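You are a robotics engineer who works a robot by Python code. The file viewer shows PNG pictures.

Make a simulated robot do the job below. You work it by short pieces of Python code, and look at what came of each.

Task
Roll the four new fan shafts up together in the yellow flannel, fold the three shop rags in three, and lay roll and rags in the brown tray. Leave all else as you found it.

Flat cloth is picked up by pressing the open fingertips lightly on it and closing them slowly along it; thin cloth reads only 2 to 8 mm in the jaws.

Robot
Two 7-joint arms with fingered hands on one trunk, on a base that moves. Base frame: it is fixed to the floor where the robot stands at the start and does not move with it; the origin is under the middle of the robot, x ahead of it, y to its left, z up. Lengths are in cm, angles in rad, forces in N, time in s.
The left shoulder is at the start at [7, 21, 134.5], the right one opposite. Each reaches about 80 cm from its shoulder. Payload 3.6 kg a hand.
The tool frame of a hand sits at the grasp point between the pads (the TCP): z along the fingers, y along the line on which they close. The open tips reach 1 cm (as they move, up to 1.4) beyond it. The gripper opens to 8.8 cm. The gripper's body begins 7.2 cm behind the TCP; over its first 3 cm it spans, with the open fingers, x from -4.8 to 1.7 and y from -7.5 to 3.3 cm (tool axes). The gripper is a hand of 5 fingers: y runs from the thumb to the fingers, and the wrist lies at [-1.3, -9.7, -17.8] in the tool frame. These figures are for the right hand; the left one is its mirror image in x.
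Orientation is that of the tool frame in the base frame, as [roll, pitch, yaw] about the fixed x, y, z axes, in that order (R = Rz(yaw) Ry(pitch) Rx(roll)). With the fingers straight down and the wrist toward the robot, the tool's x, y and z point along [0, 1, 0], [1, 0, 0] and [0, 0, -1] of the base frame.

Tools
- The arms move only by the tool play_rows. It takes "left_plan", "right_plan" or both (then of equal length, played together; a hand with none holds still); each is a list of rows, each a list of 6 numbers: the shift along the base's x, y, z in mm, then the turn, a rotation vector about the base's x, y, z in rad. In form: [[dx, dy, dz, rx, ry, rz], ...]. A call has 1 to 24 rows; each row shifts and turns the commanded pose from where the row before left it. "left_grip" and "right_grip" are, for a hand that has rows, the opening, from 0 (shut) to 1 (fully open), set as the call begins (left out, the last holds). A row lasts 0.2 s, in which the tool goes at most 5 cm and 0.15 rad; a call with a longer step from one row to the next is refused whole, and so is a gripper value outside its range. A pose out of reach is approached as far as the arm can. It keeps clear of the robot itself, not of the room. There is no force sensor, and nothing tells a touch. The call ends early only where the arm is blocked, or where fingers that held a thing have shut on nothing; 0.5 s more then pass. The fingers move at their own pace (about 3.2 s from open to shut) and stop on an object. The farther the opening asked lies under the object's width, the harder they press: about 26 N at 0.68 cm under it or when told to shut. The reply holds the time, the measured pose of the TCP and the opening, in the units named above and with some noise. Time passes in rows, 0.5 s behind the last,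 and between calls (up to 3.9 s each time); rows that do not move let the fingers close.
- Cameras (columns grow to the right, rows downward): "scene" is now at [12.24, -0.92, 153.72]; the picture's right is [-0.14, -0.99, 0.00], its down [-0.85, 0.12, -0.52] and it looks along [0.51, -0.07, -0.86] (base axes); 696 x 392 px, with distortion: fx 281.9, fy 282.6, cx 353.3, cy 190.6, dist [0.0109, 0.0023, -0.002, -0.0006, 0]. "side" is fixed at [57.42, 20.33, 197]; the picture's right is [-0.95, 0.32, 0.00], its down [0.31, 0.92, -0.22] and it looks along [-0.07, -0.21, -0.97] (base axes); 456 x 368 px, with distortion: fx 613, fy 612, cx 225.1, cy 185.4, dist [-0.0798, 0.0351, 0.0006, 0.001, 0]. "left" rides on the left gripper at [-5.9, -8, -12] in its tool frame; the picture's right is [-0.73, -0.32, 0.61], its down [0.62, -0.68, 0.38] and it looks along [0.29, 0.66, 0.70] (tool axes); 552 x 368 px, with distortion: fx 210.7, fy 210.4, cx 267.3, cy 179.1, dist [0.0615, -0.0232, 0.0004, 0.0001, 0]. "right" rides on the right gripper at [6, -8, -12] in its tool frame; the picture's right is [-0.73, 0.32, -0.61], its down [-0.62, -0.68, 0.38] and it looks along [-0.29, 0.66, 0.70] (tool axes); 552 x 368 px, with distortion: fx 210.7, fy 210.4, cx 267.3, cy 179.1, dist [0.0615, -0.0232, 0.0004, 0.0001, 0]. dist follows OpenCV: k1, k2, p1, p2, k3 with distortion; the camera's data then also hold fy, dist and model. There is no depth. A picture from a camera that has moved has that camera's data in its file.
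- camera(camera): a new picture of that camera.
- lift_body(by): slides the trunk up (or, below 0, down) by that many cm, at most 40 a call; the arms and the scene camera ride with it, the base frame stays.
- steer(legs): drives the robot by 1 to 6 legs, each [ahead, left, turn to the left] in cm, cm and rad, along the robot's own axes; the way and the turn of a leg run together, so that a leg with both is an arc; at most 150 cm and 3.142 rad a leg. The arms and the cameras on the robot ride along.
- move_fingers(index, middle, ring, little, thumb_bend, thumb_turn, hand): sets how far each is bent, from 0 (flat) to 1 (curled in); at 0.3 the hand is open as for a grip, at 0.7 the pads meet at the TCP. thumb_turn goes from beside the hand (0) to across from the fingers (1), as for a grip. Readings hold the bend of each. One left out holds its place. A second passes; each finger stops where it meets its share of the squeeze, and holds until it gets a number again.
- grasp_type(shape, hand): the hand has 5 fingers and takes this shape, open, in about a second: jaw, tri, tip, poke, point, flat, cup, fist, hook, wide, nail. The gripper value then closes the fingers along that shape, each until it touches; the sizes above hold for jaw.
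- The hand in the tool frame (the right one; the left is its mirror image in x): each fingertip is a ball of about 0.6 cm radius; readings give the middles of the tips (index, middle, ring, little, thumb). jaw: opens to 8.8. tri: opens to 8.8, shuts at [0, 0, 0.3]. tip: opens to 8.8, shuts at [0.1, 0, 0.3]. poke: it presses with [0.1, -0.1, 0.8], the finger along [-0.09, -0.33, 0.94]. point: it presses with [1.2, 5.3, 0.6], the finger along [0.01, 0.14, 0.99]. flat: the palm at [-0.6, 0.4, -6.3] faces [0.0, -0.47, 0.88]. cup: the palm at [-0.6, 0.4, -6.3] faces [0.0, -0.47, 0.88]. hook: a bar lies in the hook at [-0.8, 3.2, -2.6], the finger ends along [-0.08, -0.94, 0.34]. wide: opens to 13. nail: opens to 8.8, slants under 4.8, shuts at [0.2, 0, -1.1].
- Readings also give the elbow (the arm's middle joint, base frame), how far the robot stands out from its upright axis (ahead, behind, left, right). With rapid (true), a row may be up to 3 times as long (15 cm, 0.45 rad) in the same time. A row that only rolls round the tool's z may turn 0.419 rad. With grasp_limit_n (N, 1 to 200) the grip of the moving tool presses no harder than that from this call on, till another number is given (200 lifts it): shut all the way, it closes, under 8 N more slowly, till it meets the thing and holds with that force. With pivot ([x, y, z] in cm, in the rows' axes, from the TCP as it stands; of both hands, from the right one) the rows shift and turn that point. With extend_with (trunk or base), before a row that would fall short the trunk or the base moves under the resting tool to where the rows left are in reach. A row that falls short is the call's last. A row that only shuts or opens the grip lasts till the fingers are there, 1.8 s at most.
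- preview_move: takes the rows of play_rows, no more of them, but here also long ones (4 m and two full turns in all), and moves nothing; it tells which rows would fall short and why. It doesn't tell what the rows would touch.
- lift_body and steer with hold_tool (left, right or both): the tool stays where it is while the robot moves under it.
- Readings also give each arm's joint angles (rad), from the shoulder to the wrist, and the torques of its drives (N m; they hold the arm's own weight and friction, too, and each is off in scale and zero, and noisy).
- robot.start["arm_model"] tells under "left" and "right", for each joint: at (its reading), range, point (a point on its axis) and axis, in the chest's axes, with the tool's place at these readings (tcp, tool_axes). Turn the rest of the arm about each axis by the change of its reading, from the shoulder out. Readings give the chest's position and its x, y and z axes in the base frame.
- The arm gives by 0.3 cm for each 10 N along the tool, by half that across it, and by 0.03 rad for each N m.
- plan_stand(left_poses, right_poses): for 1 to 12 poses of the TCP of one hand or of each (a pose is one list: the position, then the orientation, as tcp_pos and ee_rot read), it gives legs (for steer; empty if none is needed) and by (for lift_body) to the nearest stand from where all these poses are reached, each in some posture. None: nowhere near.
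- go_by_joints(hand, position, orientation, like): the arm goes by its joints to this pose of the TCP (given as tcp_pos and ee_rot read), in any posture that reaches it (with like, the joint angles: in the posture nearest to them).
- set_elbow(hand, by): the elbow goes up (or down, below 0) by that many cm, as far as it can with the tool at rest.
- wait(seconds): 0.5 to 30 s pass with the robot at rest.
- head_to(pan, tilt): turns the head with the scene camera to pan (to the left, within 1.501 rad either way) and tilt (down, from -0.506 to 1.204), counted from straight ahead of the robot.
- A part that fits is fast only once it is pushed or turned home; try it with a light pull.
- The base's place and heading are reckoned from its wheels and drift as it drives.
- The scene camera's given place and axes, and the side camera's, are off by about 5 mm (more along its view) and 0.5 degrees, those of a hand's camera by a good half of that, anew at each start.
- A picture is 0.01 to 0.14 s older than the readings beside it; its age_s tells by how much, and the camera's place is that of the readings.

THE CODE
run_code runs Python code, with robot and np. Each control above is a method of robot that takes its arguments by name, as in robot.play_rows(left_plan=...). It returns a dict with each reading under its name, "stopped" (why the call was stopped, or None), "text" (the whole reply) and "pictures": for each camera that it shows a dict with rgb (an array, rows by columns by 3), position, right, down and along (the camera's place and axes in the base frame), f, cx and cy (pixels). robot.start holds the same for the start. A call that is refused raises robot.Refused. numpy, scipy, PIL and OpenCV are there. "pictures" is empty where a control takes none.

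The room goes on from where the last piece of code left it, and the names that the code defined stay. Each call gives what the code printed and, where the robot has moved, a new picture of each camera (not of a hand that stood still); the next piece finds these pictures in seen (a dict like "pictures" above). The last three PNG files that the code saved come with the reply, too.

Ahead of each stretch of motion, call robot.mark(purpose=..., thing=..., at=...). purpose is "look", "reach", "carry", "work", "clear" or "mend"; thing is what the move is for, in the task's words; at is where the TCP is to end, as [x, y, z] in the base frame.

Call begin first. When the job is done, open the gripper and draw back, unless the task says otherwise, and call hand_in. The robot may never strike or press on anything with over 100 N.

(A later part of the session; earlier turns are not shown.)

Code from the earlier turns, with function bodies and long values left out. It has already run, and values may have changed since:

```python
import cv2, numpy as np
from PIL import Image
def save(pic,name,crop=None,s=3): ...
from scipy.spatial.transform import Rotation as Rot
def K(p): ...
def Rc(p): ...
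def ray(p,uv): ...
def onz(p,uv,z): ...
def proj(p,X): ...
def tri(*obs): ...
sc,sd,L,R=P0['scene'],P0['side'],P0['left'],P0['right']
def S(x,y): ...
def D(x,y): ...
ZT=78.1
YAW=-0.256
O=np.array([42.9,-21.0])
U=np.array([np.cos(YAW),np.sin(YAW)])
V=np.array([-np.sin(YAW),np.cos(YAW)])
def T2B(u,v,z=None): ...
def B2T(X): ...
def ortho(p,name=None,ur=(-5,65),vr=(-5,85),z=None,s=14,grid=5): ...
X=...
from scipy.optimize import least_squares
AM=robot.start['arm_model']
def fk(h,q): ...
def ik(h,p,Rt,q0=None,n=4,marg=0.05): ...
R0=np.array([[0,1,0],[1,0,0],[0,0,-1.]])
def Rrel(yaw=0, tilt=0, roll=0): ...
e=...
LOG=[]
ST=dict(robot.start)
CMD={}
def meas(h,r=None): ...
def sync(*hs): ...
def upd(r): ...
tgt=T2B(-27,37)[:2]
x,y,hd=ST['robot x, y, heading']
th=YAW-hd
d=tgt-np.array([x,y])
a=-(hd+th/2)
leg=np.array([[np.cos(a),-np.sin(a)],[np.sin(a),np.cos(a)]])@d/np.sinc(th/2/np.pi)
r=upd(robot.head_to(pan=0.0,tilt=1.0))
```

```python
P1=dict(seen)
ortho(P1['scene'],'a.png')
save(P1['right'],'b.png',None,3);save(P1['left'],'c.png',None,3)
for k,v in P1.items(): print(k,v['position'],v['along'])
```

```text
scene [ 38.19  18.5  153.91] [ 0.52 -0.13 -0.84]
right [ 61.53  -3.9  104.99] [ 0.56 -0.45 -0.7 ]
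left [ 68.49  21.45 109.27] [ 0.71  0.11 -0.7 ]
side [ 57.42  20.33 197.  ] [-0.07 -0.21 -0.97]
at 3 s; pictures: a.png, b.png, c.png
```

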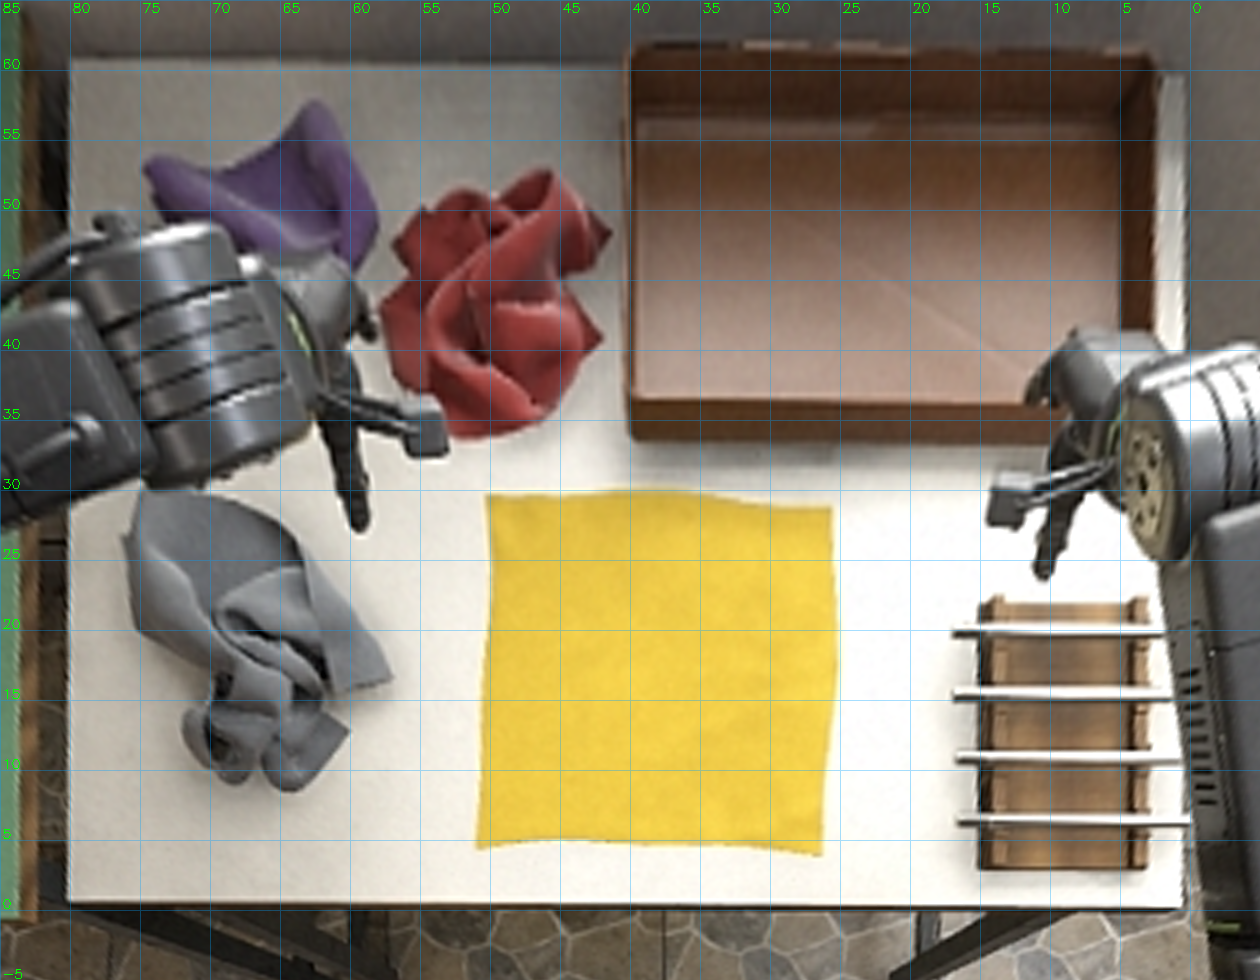

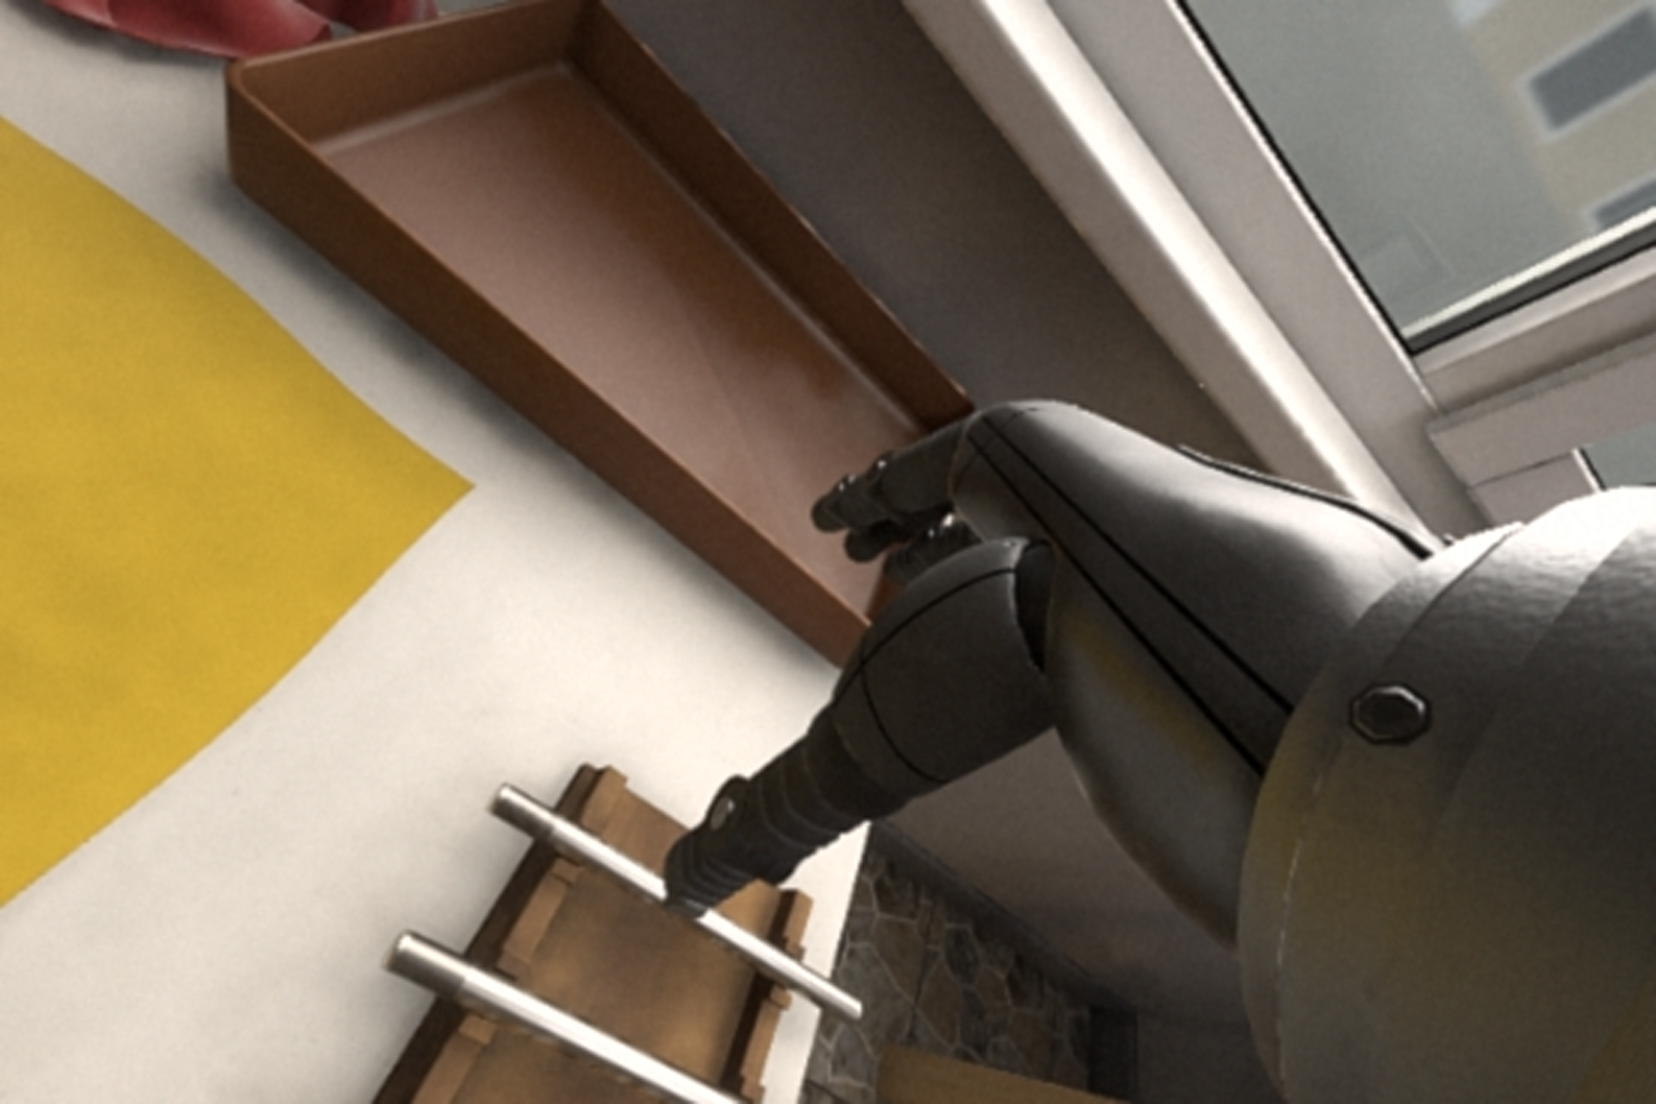

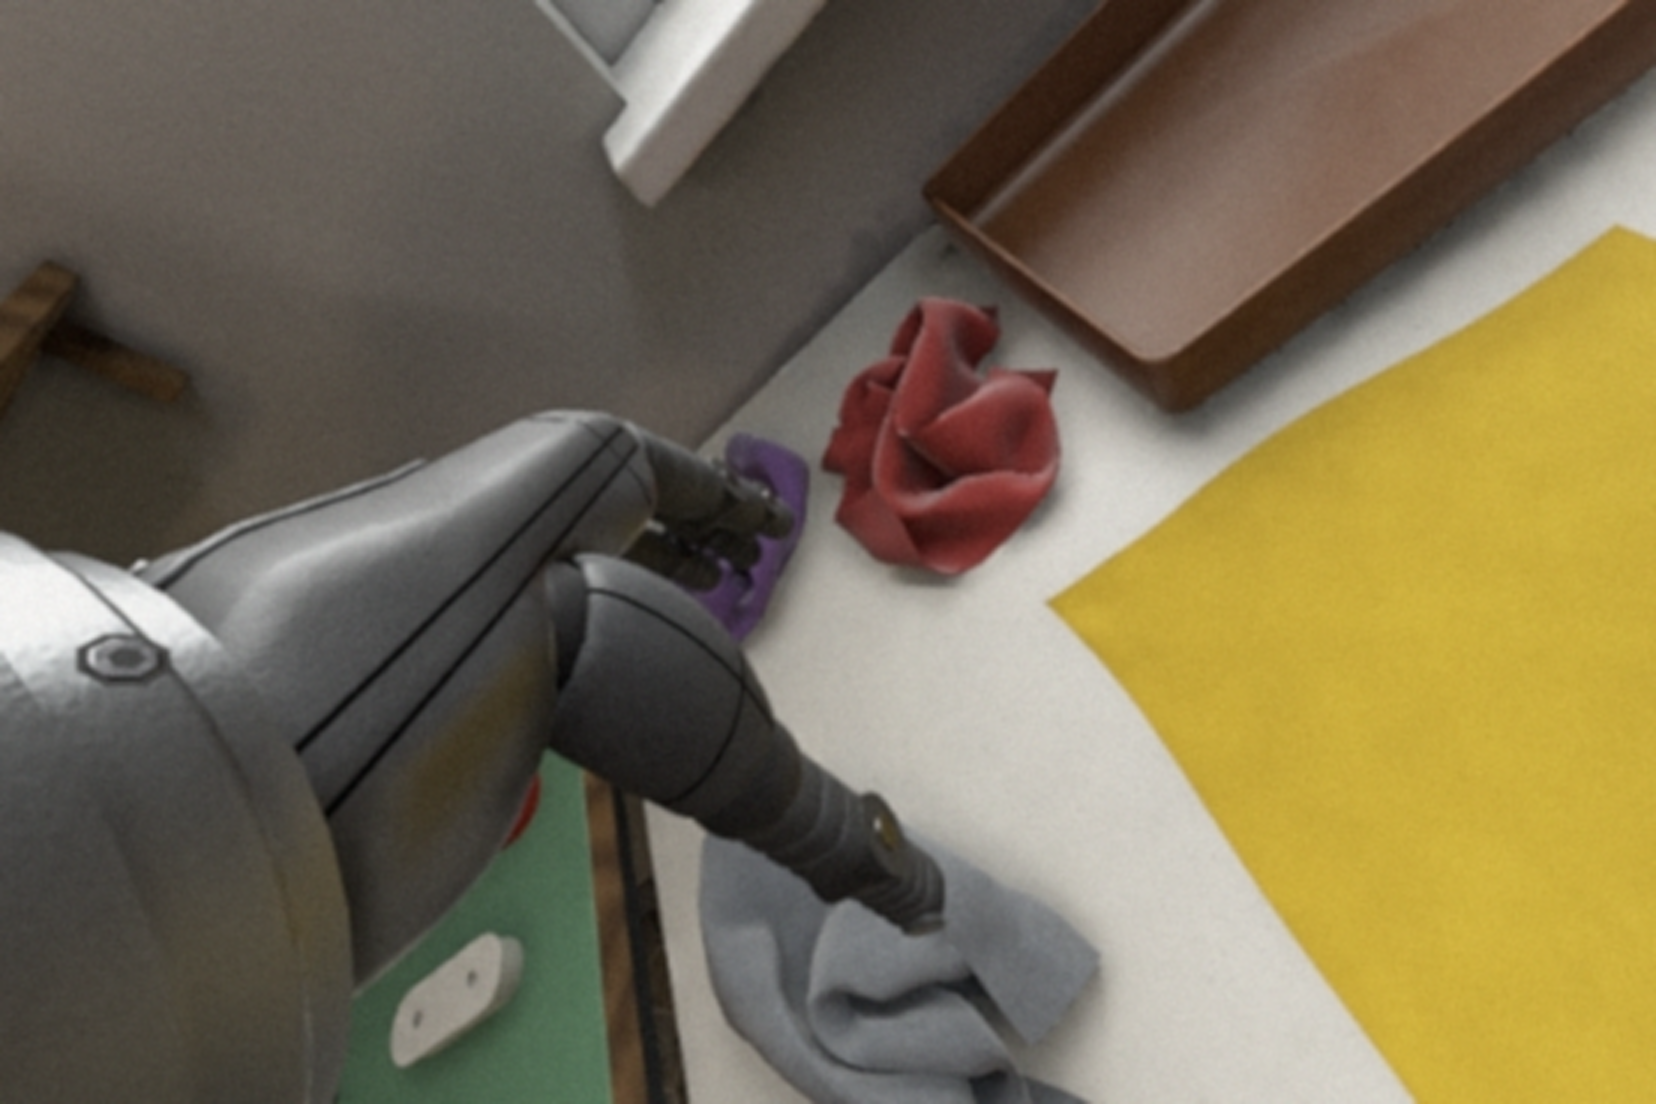

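```python
OBS=[]  # (name, cam, pic, stand, uv)
def add(cam,pic,st,**pts):
    for n,uv in pts.items(): OBS.append((n,cam,pic,st,np.array(uv,float)))
def fromortho(pic,x,y,ur=(-5,65),vr=(-5,85),s=14,z=None):
    return proj(pic,T2B(ur[1]-y/s,vr[1]-x/s,z))[0]
add('scene',sc,0,fFR=S(824,373),fNR=S(764,621),fFL=S(548,338),tNR=S(1107,704),tFL=S(350,86),tFR=S(1122,157),s1=S(886,602),s2=S(892,552),s3=S(897,505),s4=S(901,460))
add('side',sd,0,fFR=D(275,709),fNR=D(659,693),fFL=D(278,1098),fNL=D(678,1085),tNR=D(683,317),s1=D(619,553),s2=D(550,557),s3=D(485,566),s4=D(417,571),e1=D(603,308),e2=D(536,313),e3=D(473,319),e4=D(407,325))
add('left',L,0,fFR=D(1086,198),fNR=D(1294,524),fFL=D(781,402),fNL=D(819,698),tNL=D(523,868),s1=D(1560,336),s2=D(1470,261),s3=D(1389,203),s4=D(1326,153))
add('right',R,0,fFR=D(593,183),fNR=D(7,239),tNR=D(452,899),s1=D(270,400),s2=D(397,360),s3=D(492,327),s4=D(569,303),e1=D(603,764),e2=D(679,683),e3=D(738,620))
s1=P1['scene']
add('scene',s1,1,fFR=fromortho(s1,832,507),fNR=fromortho(s1,822,856),fFL=fromortho(s1,486,494),fNL=fromortho(s1,477,850),tNL=fromortho(s1,68,901),tFL=fromortho(s1,70,60),s1=fromortho(s1,957,822),s2=fromortho(s1,956,758),s3=fromortho(s1,953,695),s4=fromortho(s1,953,632))
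add('right',P1['right'],1,fFR=D(475,486),s4=D(499,797),s3=D(397,951),e4=D(858,1012))
add('left',P1['left'],1,fFR=D(1617,224),fFL=D(1046,602))
CAMS=['scene','side','left','right'];CAL={c:np.zeros(6) for c in CAMS};STAND={0:np.zeros(3)};CUR=1
def corr(pic,cam,st,cal=None,stand=None):
    cal=CAL if cal is None else cal;stand=STAND if stand is None else stand
    Rm=Rc(pic);c=cal[cam];R2=Rot.from_rotvec(c[:3]).as_matrix()@Rm;pos=pic['position']+Rm.T@c[3:]
    if cam=='side': st=0
    if st in stand:
        s=stand[st];Z=Rot.from_euler('z',s[2]).as_matrix();c0=np.array([26,21.6,0]);pos=Z@(pos-c0)+c0+[s[0],s[1],0];R2=R2@Z.T
    q=dict(pic);q.update(position=pos,right=R2[0],down=R2[1],along=R2[2]);return q
def BA(zprior=None):
    global CAL,STAND,PTS
    names=sorted({o[0] for o in OBS});names=[n for n in names if sum(o[0]==n for o in OBS)>1]
    sts=sorted(({o[3] for o in OBS}|{0})-{CUR})
    X0=[tri(*[(o[2],o[4]) for o in OBS if o[0]==n])[0] for n in names]
    def unpack(x):
        cal={c:x[6*i:6*i+6] for i,c in enumerate(CAMS)};k=24
        stand={s:x[k+3*i:k+3*i+3] for i,s in enumerate(sts)};k+=3*len(sts)
        return cal,stand,x[k],dict(zip(names,x[k+1:].reshape(-1,3)))
    def f(x):
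        cal,stand,zt,pts=unpack(x);r=[];cache={}
        for n,cam,pic,st,uv in OBS:
            if n not in pts: continue
            if id(pic) not in cache: cache[id(pic)]=corr(pic,cam,st,cal,stand)
            r+=list((proj(cache[id(pic)],pts[n])[0]-uv)/0.6)
        for c in CAMS:
            k=1 if c in('scene','side') else .55
            r+=list(cal[c][:3]/(.006*k))+list(cal[c][3:]/(np.array([.35,.35,.6])*k))
        for s in sts: r+=list(stand[s]/[1,1,.02])
        for n in names:
            if n[0]=='f': r.append((pts[n][2]-zt-.1)/.05)
            if n[0]=='t': r.append((pts[n][2]-zt)/.03)
        if zprior: r.append((zt-zprior)/.03)
        return np.array(r)
    s=least_squares(f,np.r_[np.zeros(24+3*len(sts)),78,np.ravel(X0)],loss='soft_l1',x_scale='jac')
    CAL,STAND,zt,PTS=unpack(s.x);print('rms',np.sqrt(np.mean(s.fun**2)),'zt',zt,'stand',STAND)
    for c in CAMS: print(c,np.degrees(CAL[c][:3]),CAL[c][3:])
    for n in names: print(n,B2T(PTS[n]),end='; ')
    return zt
BA()
```

```text
rms 0.40901298636767036 zt 78.04458137312022 stand {0: array([-0.11,  0.06,  0.  ])}
scene [ 0.14 -0.22  0.12] [ 0.02  0.09 -0.52]
side [ 0.14 -0.01 -0.22] [ 0.06 -0.02 -0.05]
left [-0.05 -0.01 -0.03] [-0.01 -0.16  0.11]
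right [-0.08  0.13  0.11] [-0.14  0.03 -0.1 ]
e1 [ 5.19  0.07 80.85]; e2 [ 9.68  0.08 80.69]; e3 [13.92  0.2  80.9 ]; e4 [18.43  0.2  80.69]; fFL [29.08 49.89 78.16]; fFR [28.46 25.04 78.14]; fNL [ 3.85 50.67 78.14]; fNR [ 3.35 25.85 78.14]; s1 [ 5.2  16.87 80.61]; s2 [ 9.6  16.88 80.65]; s3 [13.97 17.07 80.66]; s4 [18.43 17.13 80.62]; tFL [60.24 79.64 78.04]; tNL [ 0.17 79.89 78.04]; tNR [-0.17  0.05 78.05];
at 3 s; pictures: none, as the robot has not moved
```

```python
from scipy.interpolate import PchipInterpolator, CubicHermiteSpline
ZT=78.05
RY=Rot.from_euler('z',YAW).as_matrix()
def pose(u,v,z,yaw=0,tilt=0,roll=0): return (T2B(u,v,ZT+z),RY@Rrel(yaw,tilt,roll))
def tp(X): t=B2T(X);t[2]-=ZT;return t
def rows_for(h,wps,smooth=True):
    # wps: list of (n_rows,(pos,R)); returns rows and final pose
    p0,Rs=CMD[h];ts=[0];Y=[np.r_[p0,0,0,0]]
    for n,(p,Rm) in wps:
        ts.append(ts[-1]+n);Y.append(np.r_[p,Rot.from_matrix(Rm@Rs.T).as_rotvec()])
    Y=np.array(Y);Y[:,:3]=Y[:,:3]@RY;ts=np.array(ts,float);tt=np.arange(ts[-1]+1)
    if smooth:
        d=PchipInterpolator(ts,Y).derivative()(ts);d[0]*=.35;d[-1]*=.35
        Z=CubicHermiteSpline(ts,Y,d)(tt)
    else: Z=np.array([np.interp(tt,ts,Y[:,i]) for i in range(6)]).T
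    Z[:,:3]=Z[:,:3]@RY.T
    rows=[];poses=[]
    for a,b in zip(Z[:-1],Z[1:]):
        rv=(Rot.from_rotvec(b[3:])*Rot.from_rotvec(a[3:]).inv()).as_rotvec()
        rows.append([float(x) for x in np.r_[(b[:3]-a[:3])*10,rv]]);poses.append((b[:3].copy(),Rot.from_rotvec(b[3:]).as_matrix()@Rs))
    return rows,poses
def show(*hs):
    for h in hs or ('left','right'):
        p,Rm=meas(h);e=(p-CMD[h][0])@RY;a=np.degrees(Rot.from_matrix(Rm@CMD[h][1].T).as_rotvec()@RY)
        print(h,'tcp',tp(p),'err',e,'rot',a.round(1),'open',ST[h+'_opening'],'elbow',tp(ST[h+'_elbow']).round(0))
def tips(h):
    p,Rm=meas(h);return np.array([tp(p+Rm@np.array(t)) for t in ST[h+'_fingertips']])
TIP=[]
def go(left=None,right=None,lg=None,rg=None,smooth=True,preview=False,quiet=False,**kw):
    plans={};ps={}
    for h,w in (('left',left),('right',right)):
        if w: plans[h],ps[h]=rows_for(h,w,smooth)
    n=max(len(x) for x in plans.values())
    for h in plans:
        while len(plans[h])<n: plans[h].append([0.]*6);ps[h].append(ps[h][-1])
        A=np.array(plans[h]);m=np.linalg.norm(A[:,:3],axis=1).max();mr=np.linalg.norm(A[:,3:],axis=1).max()
        if not kw.get('rapid'): assert m<=50 and mr<=.15,(h,m,mr)
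    if preview:
        r=robot.preview_move(**{h+'_plan':plans[h][:24] for h in plans});print(r['text']);return r
    for i in range(0,n,24):
        a={h+'_plan':plans[h][i:i+24] for h in plans}
        if i==0:
            if lg is not None: a['left_grip']=float(min(1,lg/8.8))
            if rg is not None: a['right_grip']=float(min(1,rg/8.8))
        r=upd(robot.play_rows(**a,**kw))
        for h in plans:
            CMD[h]=ps[h][min(i+24,n)-1];TIP.append((h,ST[h+'_shape'],ST[h+'_opening'],ST[h+'_fingertips']))
        if r.get('stopped'):
            print(r['text'][:600]);sync(*plans);raise RuntimeError('stopped')
    if not quiet: show(*plans)
    return r
def C(name,src=None):
    return corr((seen if src is None else src)[name],name,CUR)
def snap(name): return corr(robot.camera(camera=name)['pictures'][name],name,CUR)
def mark(purpose,thing,p): robot.mark(purpose=purpose,thing=thing,at=[round(float(x),1) for x in (p[0] if isinstance(p,tuple) else p)])
sync()
mark('reach','fan shaft',pose(18.43,8.7,3.1))
r=go(right=[(8,pose(18.43,8.7,7.5))],rg=3.0)
print(r['text'])
```

```text
right tcp [18.36  8.62  7.5 ] err [-0.07 -0.08  0.  ] rot [-0.   0.1  0.1] open 3.02 elbow [-20.   3.  28.]
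time_s: 6.0
left_tcp_pos: [77.69, 25.23, 97.21]
left_ee_rot: [-3.14, 0.0, 1.318]
left_opening: 8.78
left_shape: jaw
left_bend: [0.3, 0.3, 0.3, 0.3, 0.3, 0.97]
left_fingertips: [[-0.48, 4.87, 0.18], [0.92, 4.97, 0.27], [2.36, 5.01, -0.04], [3.61, 4.76, -1.6], [0.01, -4.98, 0.09]]
left_joint angles: [0.848, 0.855, -1.351, 1.981, 0.394, -1.197, 1.267]
left_joint torques: [9.18, 2.62, 5.18, 2.34, -0.33, 0.24, -0.02]
left_elbow: [60.1, 56.5, 120.2]
right_tcp_pos: [62.84, -17.31, 85.55]
right_ee_rot: [-3.14, 0.0, 1.316]
right_opening: 3.02
right_shape: jaw
right_bend: [0.56, 0.56, 0.56, 0.56, 0.55, 1.0]
right_fingertips: [[0.47, 2.18, 0.4], [-0.91, 2.07, 0.3], [-2.28, 2.07, 0.12], [-3.56, 2.25, -1.04], [-0.02, -2.16, 0.23]]
right_joint angles: [-0.117, 0.429, -0.113, 1.74, 0.279, -0.929, 0.215]
right_joint torques: [4.57, 4.25, 3.36, 5.89, 0.0, 0.41, 0.04]
right_elbow: [24.1, -12.5, 106.3]
right joints allow a turn about the tool's z of: [1.222, -3.316]
trunk travel left (down, up): [-88.1, 5.9]
robot x, y, heading: [26.25, 21.68, -0.256]
stands out: [55.0, 27.0, 49.0, 40.0]
chest position: [26.36, 21.54, 134.49]
chest axes: [[0.9678, -0.2517, -0.002], [0.2517, 0.9678, 0.0], [0.0019, -0.0005, 1.0]]
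head pan, tilt: [0.002, 1.0]
at 6 s; pictures: scene, right, side
```

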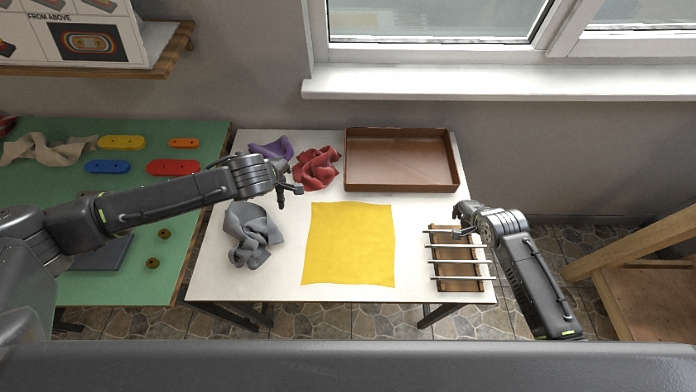

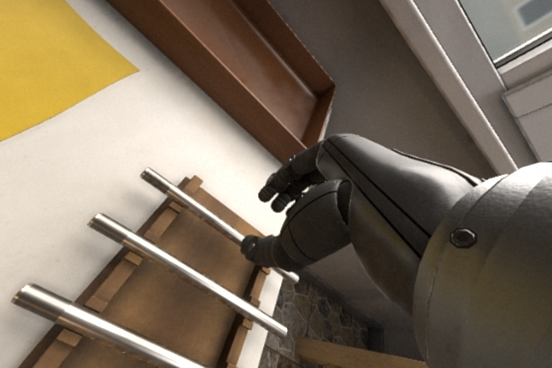

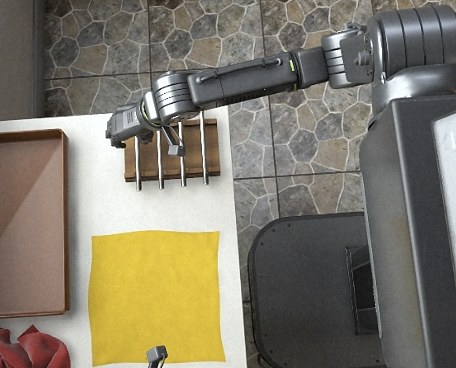

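```python
def over(pic,pts,name,s=3,crop=None):
    im=pic['rgb'];x0=y0=0
    if crop: im=im[crop[1]:crop[3],crop[0]:crop[2]];x0,y0=crop[:2]
    im=cv2.resize(np.ascontiguousarray(im),None,fx=s,fy=s,interpolation=cv2.INTER_CUBIC)
    for X in pts:
        uv=(proj(pic,X)[0]-[x0,y0]+.5)*s-.5
        if np.all(np.abs(uv)<1e4): cv2.circle(im,tuple(int(round(t)) for t in uv),3,(255,0,0),-1)
    Image.fromarray(im).save(name)
P2=dict(seen)
p,Rm=meas('right')
over(C('right'),[PTS[k] for k in PTS]+[p+Rm@np.array(t) for t in ST['right_fingertips']],'a.png',4,(0,50,340,368))
```

```text
at 6 s; pictures: a.png
```

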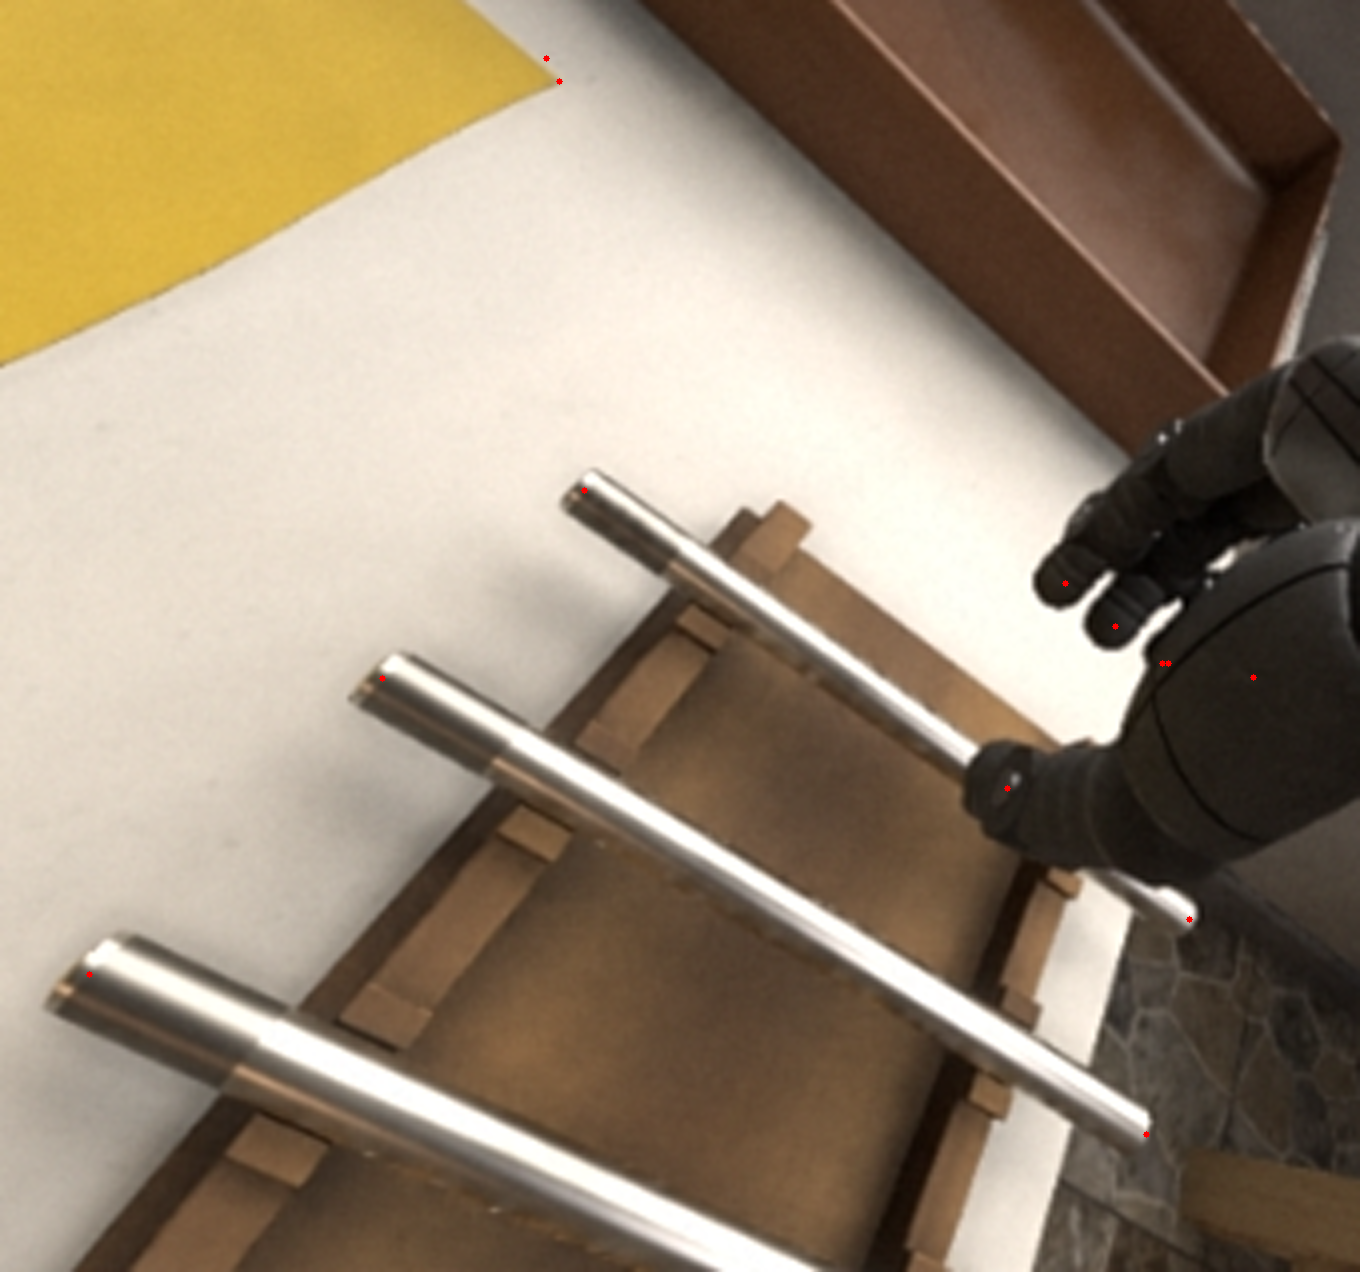

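```python
def Z4(x,y,x0=0,y0=50,s=4): return (x0+(x+.5)/s-.5,y0+(y+.5)/s-.5)
add('right',P2['right'],1,fFR=Z4(561,84),s4=Z4(578,488),s3=Z4(374,677),s2=Z4(82,970),e4=Z4(1188,912),e3=Z4(1141,1127))
zt=BA();print()
def hold(h,n=1): return [(n,CMD[h])]
go(right=[(5,pose(18.45,8.75,2.9))])
go(right=hold('right'),rg=0,grasp_limit_n=10)
print(ST['right_fingertips'])
```

```text
rms 0.4634740593898718 zt 78.05458000771971 stand {0: array([-0.06,  0.15,  0.  ])}
scene [ 0.15 -0.22  0.06] [-0.01  0.09 -0.44]
side [ 0.15 -0.02 -0.18] [ 0.05 -0.03  0.08]
left [-0.07 -0.03 -0.04] [-0.02 -0.14  0.12]
right [-0.08  0.25  0.04] [-0.1   0.04 -0.12]
e1 [ 5.18  0.13 80.76]; e2 [ 9.67  0.15 80.63]; e3 [14.    0.25 80.74]; e4 [18.36  0.54 81.03]; fFL [29.07 49.91 78.17]; fFR [28.45 25.04 78.13]; fNL [ 3.87 50.72 78.15]; fNR [ 3.34 25.94 78.17]; s1 [ 5.18 16.95 80.63]; s2 [ 9.58 16.97 80.68]; s3 [13.92 17.15 80.71]; s4 [18.38 17.2  80.66]; tFL [60.27 79.6  78.05]; tNL [ 0.24 79.92 78.05]; tNR [-0.21  0.14 78.06]; 
right tcp [18.3   8.75  2.95] err [-0.15 -0.    0.05] rot [-0.   0.1  0.2] open 3.02 elbow [-20.   5.  28.]
right tcp [18.35  8.76  3.03] err [-0.1   0.01  0.13] rot [-0.   0.1  0.2] open 0.25 elbow [-20.   5.  28.]
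[[0.45, 0.81, 0.41], [-1.0, 0.71, 0.3], [-2.2, 0.66, 0.11], [-3.54, 0.11, -0.95], [0.04, -1.01, 0.19]]
at 9 s; pictures: scene, right, side
```

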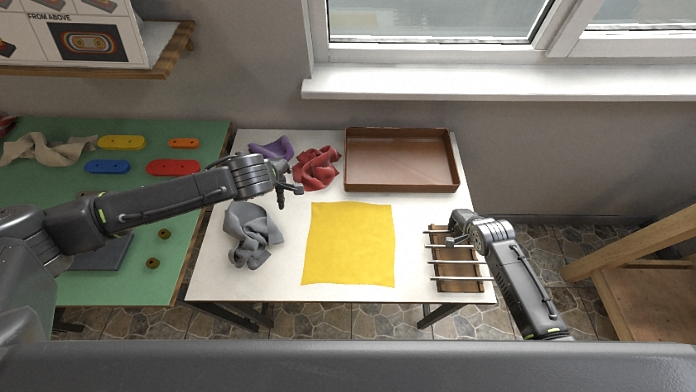

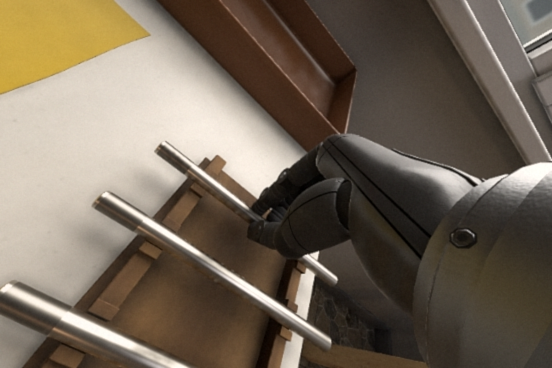

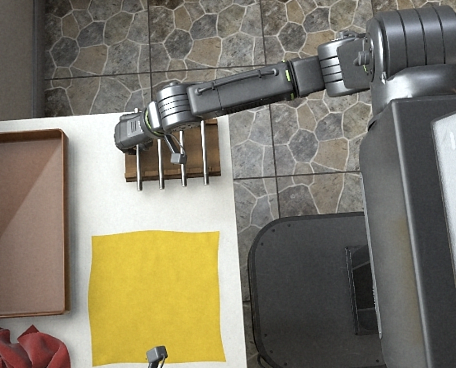

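```python
p,Rm=meas('right')
over(C('right'),[PTS[k] for k in ('s1','s2','s3','s4','e2','e3','e4')]+[p+Rm@np.array(t) for t in ST['right_fingertips']],'a.png',6,(130,120,350,300))
print(LOG[-1]['text'])
```

```text
time_s: 9.4
left_tcp_pos: [77.7, 25.26, 97.2]
left_ee_rot: [-3.14, 0.0, 1.318]
left_opening: 8.78
left_shape: jaw
left_bend: [0.3, 0.3, 0.3, 0.3, 0.3, 0.97]
left_fingertips: [[-0.48, 4.87, 0.18], [0.92, 4.97, 0.27], [2.36, 5.01, -0.04], [3.61, 4.76, -1.6], [0.01, -4.98, 0.09]]
left_joint angles: [0.846, 0.855, -1.351, 1.981, 0.393, -1.197, 1.267]
left_joint torques: [9.2, 2.46, 5.0, 1.95, -0.43, 0.25, -0.03]
left_elbow: [60.1, 56.5, 120.2]
right_tcp_pos: [62.87, -17.17, 81.08]
right_ee_rot: [-3.14, 0.0, 1.318]
right_opening: 0.25
right_shape: jaw
right_bend: [0.66, 0.68, 0.7, 0.71, 0.66, 1.0]
right_fingertips: [[0.45, 0.81, 0.41], [-1.0, 0.71, 0.3], [-2.2, 0.66, 0.11], [-3.54, 0.11, -0.95], [0.04, -1.01, 0.19]]
right_joint angles: [-0.094, 0.393, -0.145, 1.574, 0.26, -0.787, 0.188]
right_joint torques: [2.86, 4.35, 2.74, 4.12, 0.11, -0.26, 0.01]
right_elbow: [24.9, -11.5, 105.9]
right joints allow a turn about the tool's z of: [1.047, -2.269]
trunk travel left (down, up): [-88.1, 5.9]
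robot x, y, heading: [26.25, 21.68, -0.256]
stands out: [55.0, 27.0, 49.0, 39.0]
chest position: [26.38, 21.57, 134.49]
chest axes: [[0.9678, -0.2517, -0.0021], [0.2517, 0.9678, -0.0002], [0.0021, -0.0003, 1.0]]
head pan, tilt: [0.002, 1.0]
at 9 s; pictures: a.png
```

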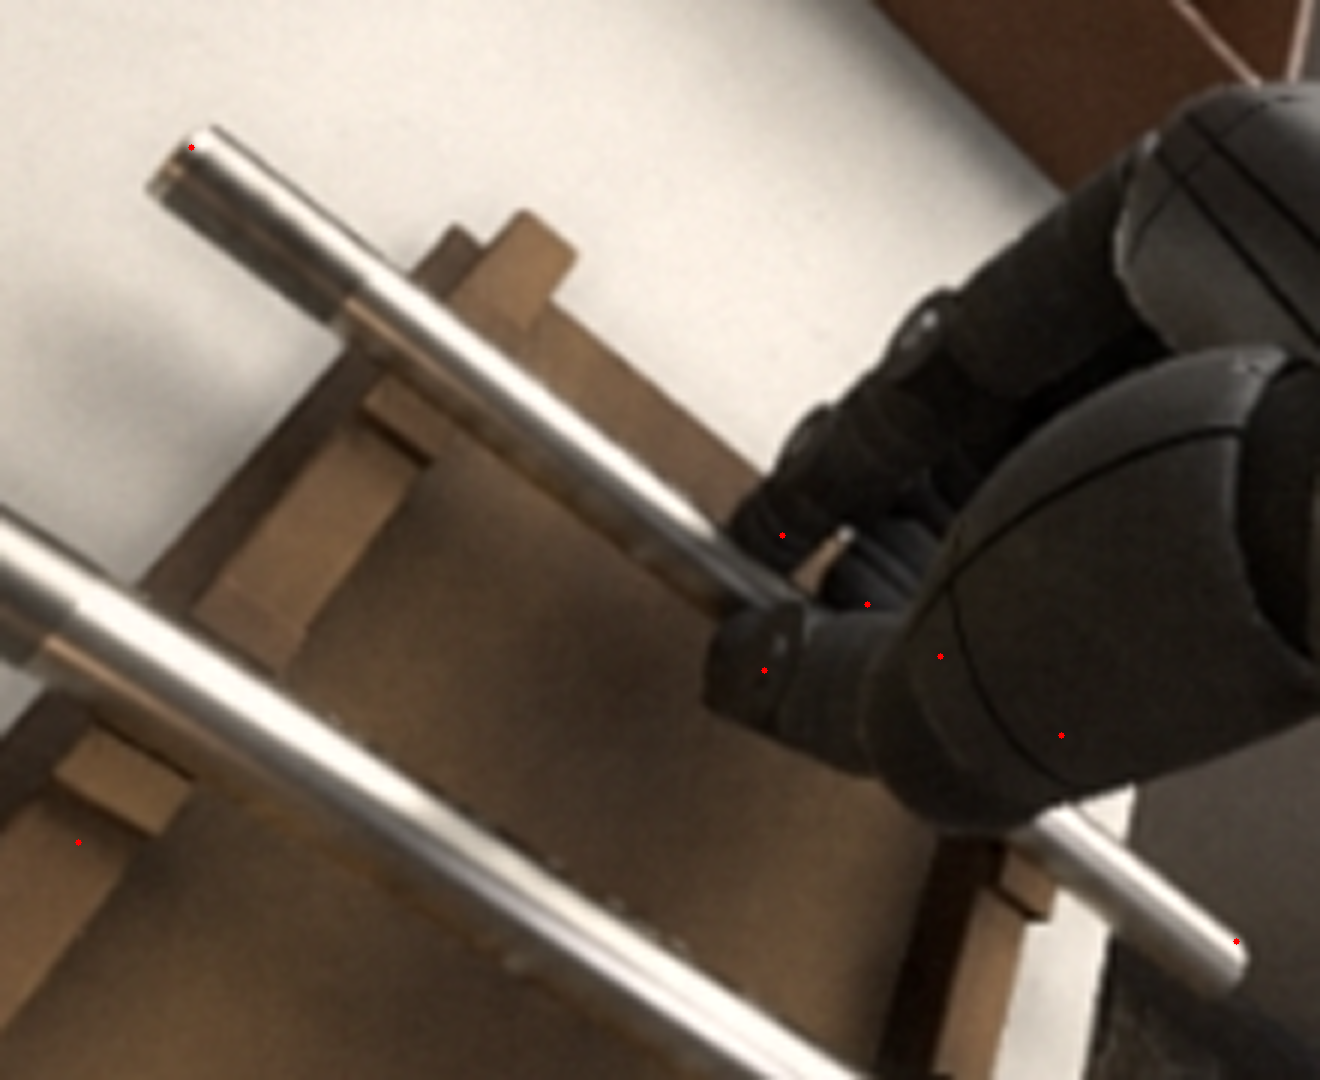

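```python
mark('carry','fan shaft',pose(13.2,38.2,1.2))
go(right=[(3,pose(18.45,8.75,4.4))])
print(ST['right_fingertips'],ST['right_joint torques'])
p,Rm=meas('right')
over(C('right'),[p+Rm@np.array(t) for t in ST['right_fingertips']],'a.png',6,(130,120,350,300))
```

```text
right tcp [18.27  8.77  4.45] err [-0.18  0.02  0.05] rot [-0.   0.1  0.1] open 0.0 elbow [-20.   4.  28.]
[[0.52, 0.23, 0.31], [-0.9, 0.43, 0.16], [-2.31, 0.13, -0.06], [-3.7, 0.39, -0.97], [-0.09, -0.41, 0.09]] [5.02, 4.3, 3.41, 5.62, 0.06, 0.44, 0.01]
at 11 s; pictures: scene, right, side, a.png
```

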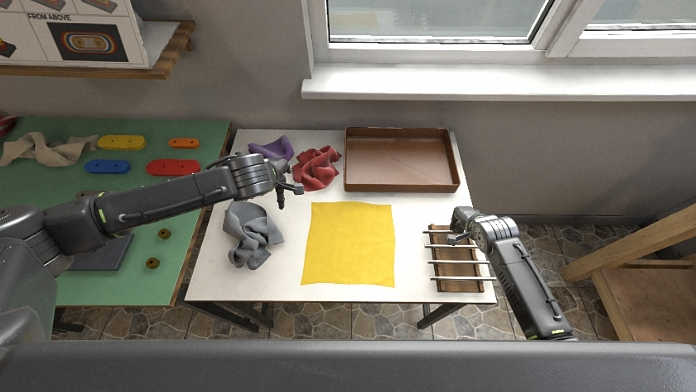

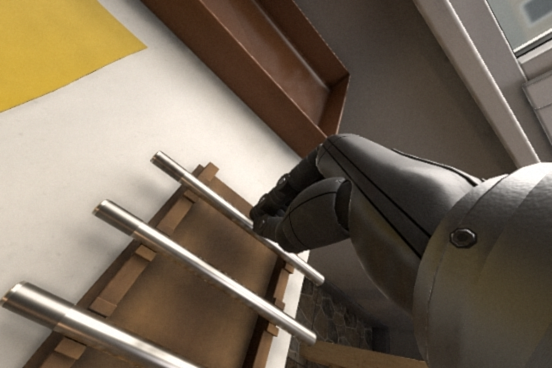

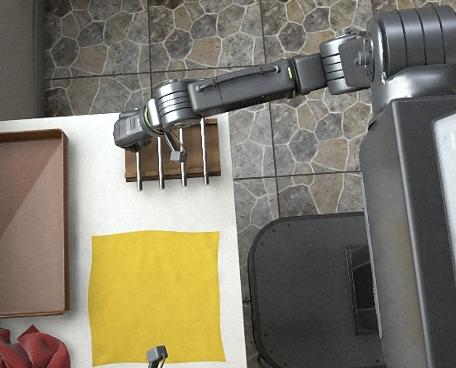

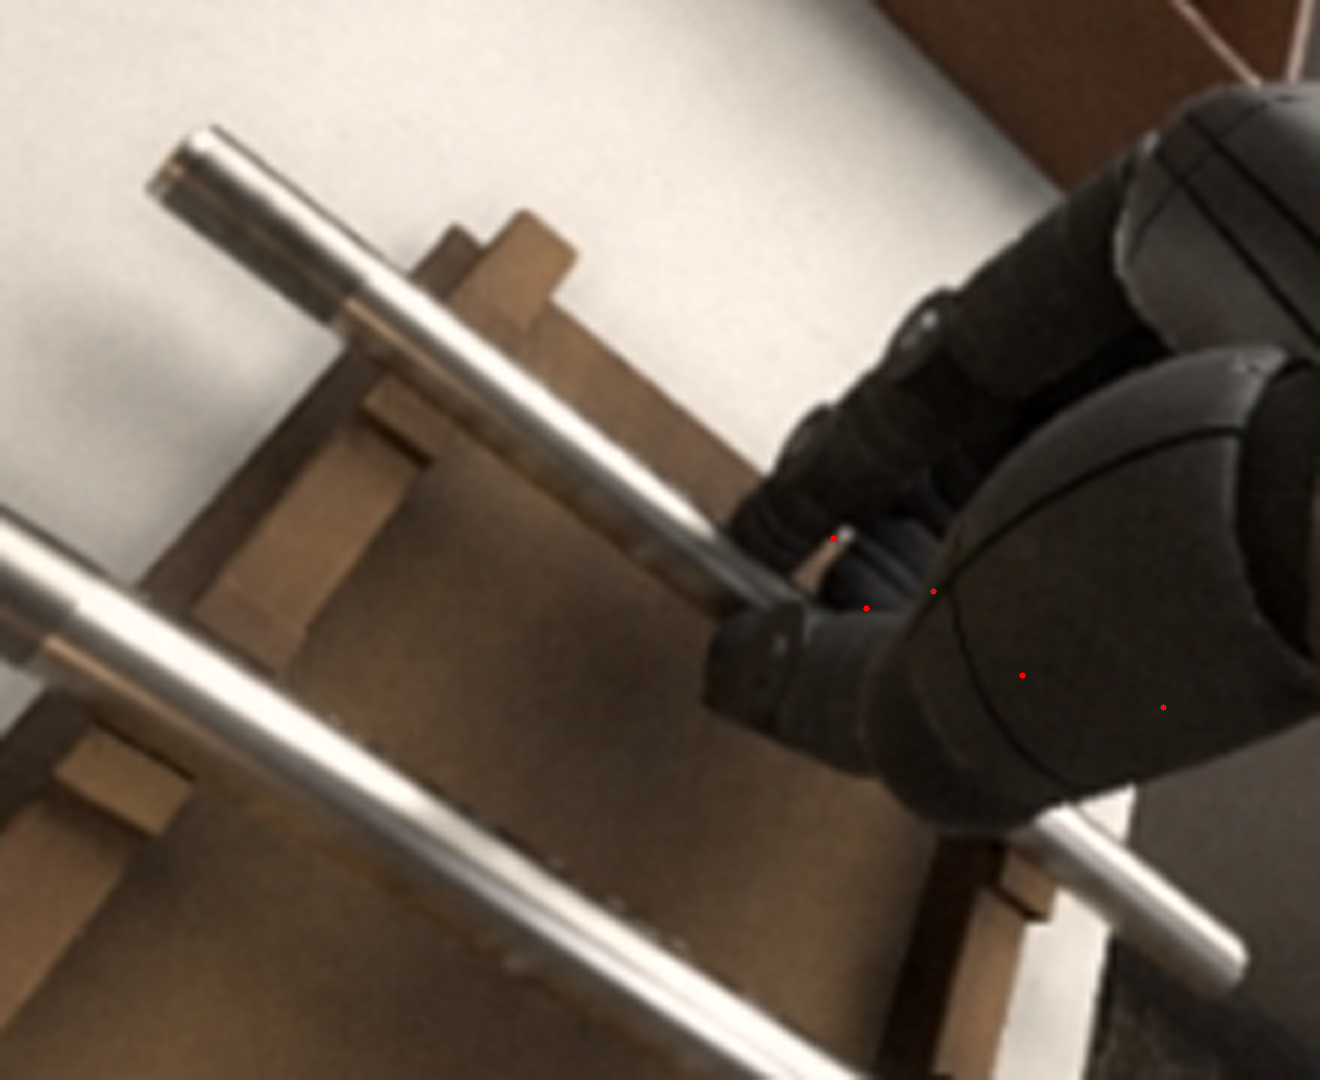

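```python
P4=dict(seen)
save(P4['right'],'a.png',(0,110,350,368),4)
pic3=[r['pictures']['right'] for r in LOG if 'right' in r.get('pictures',{})][-2]
print(pic3['position'],P4['right']['position'])
o=[(corr(p,c,st),uv) for n,c,p,st,uv in OBS if n=='s4' and c=='right']
X,e=tri(*o,(corr(pic3,'right',1),Z4(181,156,130,120,6)));print(tp(X),e)
X,e=tri(*o[1:],(corr(pic3,'right',1),Z4(181,156,130,120,6)));print(tp(X),e)
```

```text
Traceback (most recent call last):
  File "code14", line 4, in <module>
    pic3=[r['pictures']['right'] for r in LOG if 'right' in r.get('pictures',{})][-2]
         ~~~~~~~~~~~~~~~~~~~~~~~~~~~~~~~~~~~~~~~~~~~~~~~~~~~~~~~~~~~~~~~~~~~~~~~~^^^^
IndexError: list index out of range
at 11 s; pictures: a.png
```

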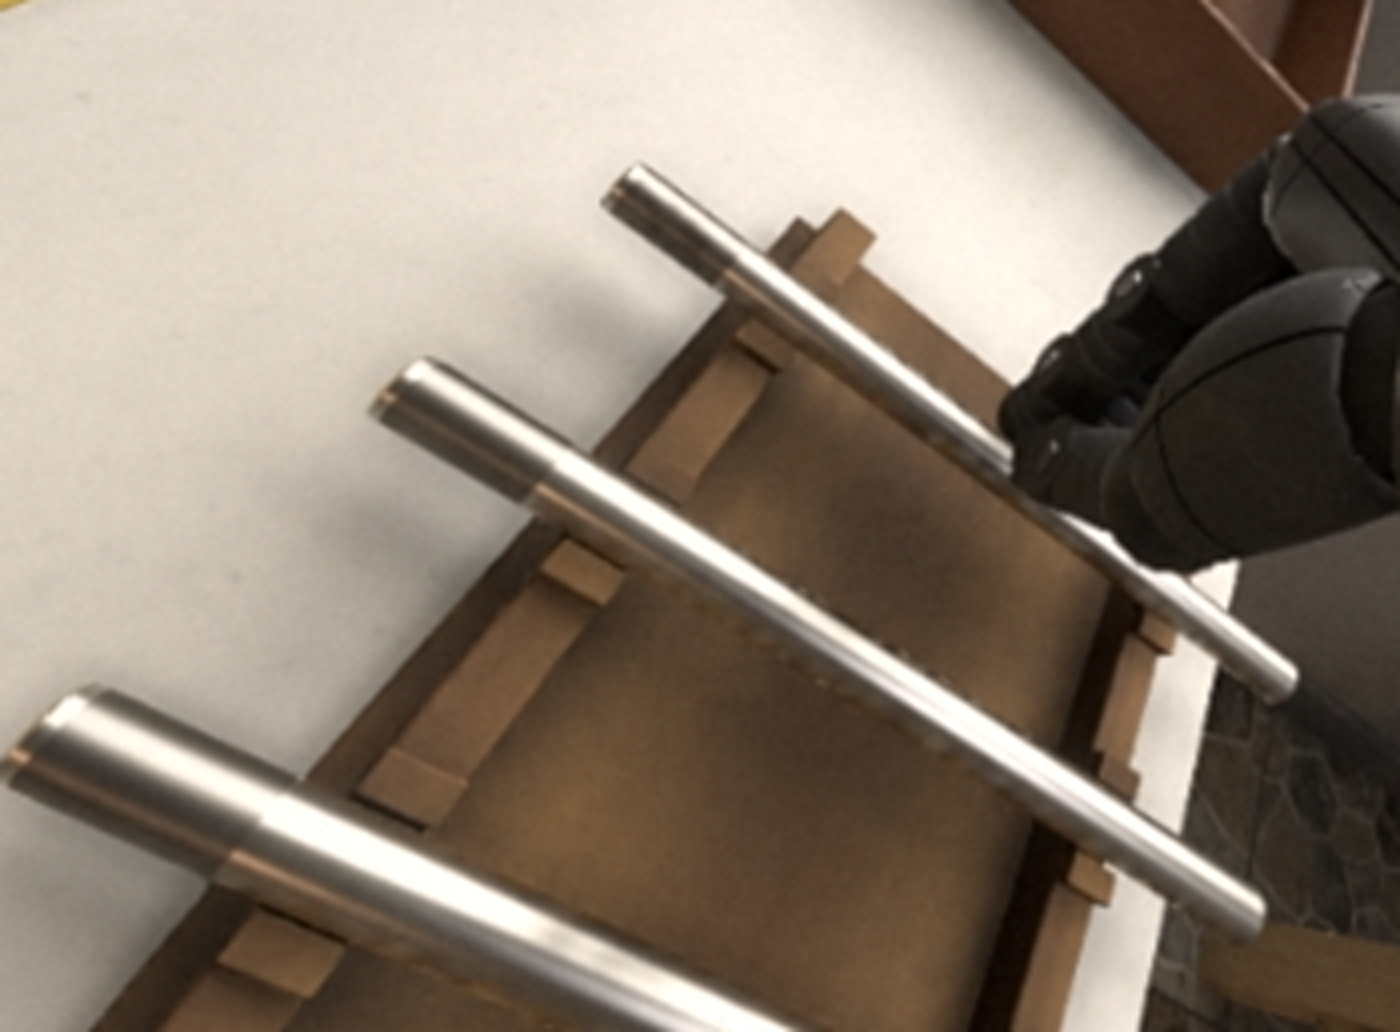

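```python
def Z5(x,y): return Z4(x,y,0,110,4)
p4=corr(P4['right'],'right',1)
for nm,uv in (('s3',Z5(399,385)),('s2',Z5(48,732)),('s4',Z5(622,185)),('e3',Z5(1256,920))):
    o=[(corr(p,c,st),uv_) for n,c,p,st,uv_ in OBS if n==nm and c=='right']
    X,e=tri(*o,(p4,uv));print(nm,tp(X),e)
# diameter from the silhouette angle
a=ray(p4,Z5(430,357))[1];b=ray(p4,Z5(372,412))[1];print(np.arccos(a@b)*np.linalg.norm(PTS['s3']-p4['position']))
for uv in [(840,208),(760,345),(585,570),(800,220)]: print([tp(onz(p4,Z5(*uv),ZT+z)) for z in (0.6,2.1)])
```

```text
s3 [13.89 17.11  2.74] [0.04, 0.04, 0.04, 0.06]
s2 [ 9.55 16.93  2.7 ] [0.01, 0.04, 0.04]
s4 [18.35 17.19  2.6 ] [0.07, 0.06, 0.04, 0.13]
e3 [13.89  0.29  2.79] [0.03, 0.1, 0.11]
0.8910187899232724
[array([22.13, 14.15,  0.6 ]), array([21.01, 14.22,  2.1 ])]
[array([18.3 , 13.68,  0.6 ]), array([17.54, 13.79,  2.1 ])]
[array([13.49, 13.64,  0.6 ]), array([13.18, 13.76,  2.1 ])]
[array([21.21, 14.64,  0.6 ]), array([20.18, 14.66,  2.1 ])]
at 11 s; pictures: none, as the robot has not moved
```

```python
mark('mend','fan shaft',pose(18.45,8.8,2.3))
go(right=[(3,pose(18.45,8.8,4.0)),(4,pose(18.45,8.8,2.3))],rg=2.6)
print(ST['right_joint torques'])
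go(right=hold('right'),rg=0,grasp_limit_n=10)
print(ST['right_fingertips'],ST['right_joint torques'])
mark('carry','fan shaft',pose(13.2,38.2,1.2))
go(right=[(4,pose(18.45,9.0,5.0))])
print(ST['right_fingertips'],ST['right_joint torques'])
```

```text
right tcp [18.31  8.79  2.36] err [-0.14 -0.01  0.06] rot [-0.   0.1  0.2] open 2.74 elbow [-20.   5.  28.]
[5.01, 3.57, 3.13, 5.09, -0.02, 0.56, 0.01]
right tcp [18.35  8.78  2.35] err [-0.1  -0.02  0.05] rot [-0.1  0.1  0.2] open 0.43 elbow [-20.   5.  28.]
[[0.47, 0.42, 0.15], [-0.86, 0.36, 0.19], [-2.25, 0.64, 0.01], [-3.77, 0.43, -1.08], [0.07, -0.52, 0.18]] [3.86, 4.23, 2.95, 5.26, 0.27, 0.28, 0.1]
right tcp [18.34  8.97  5.04] err [-0.11 -0.03  0.04] rot [-0.   0.1  0.1] open 0.07 elbow [-20.   4.  28.]
[[0.47, 0.32, 0.29], [-0.94, 0.14, 0.25], [-2.28, 0.54, 0.05], [-3.52, 0.43, -0.94], [-0.06, -0.45, 0.09]] [4.56, 4.9, 3.76, 6.21, 0.08, 0.57, 0.02]
at 17 s; pictures: scene, right, side
```

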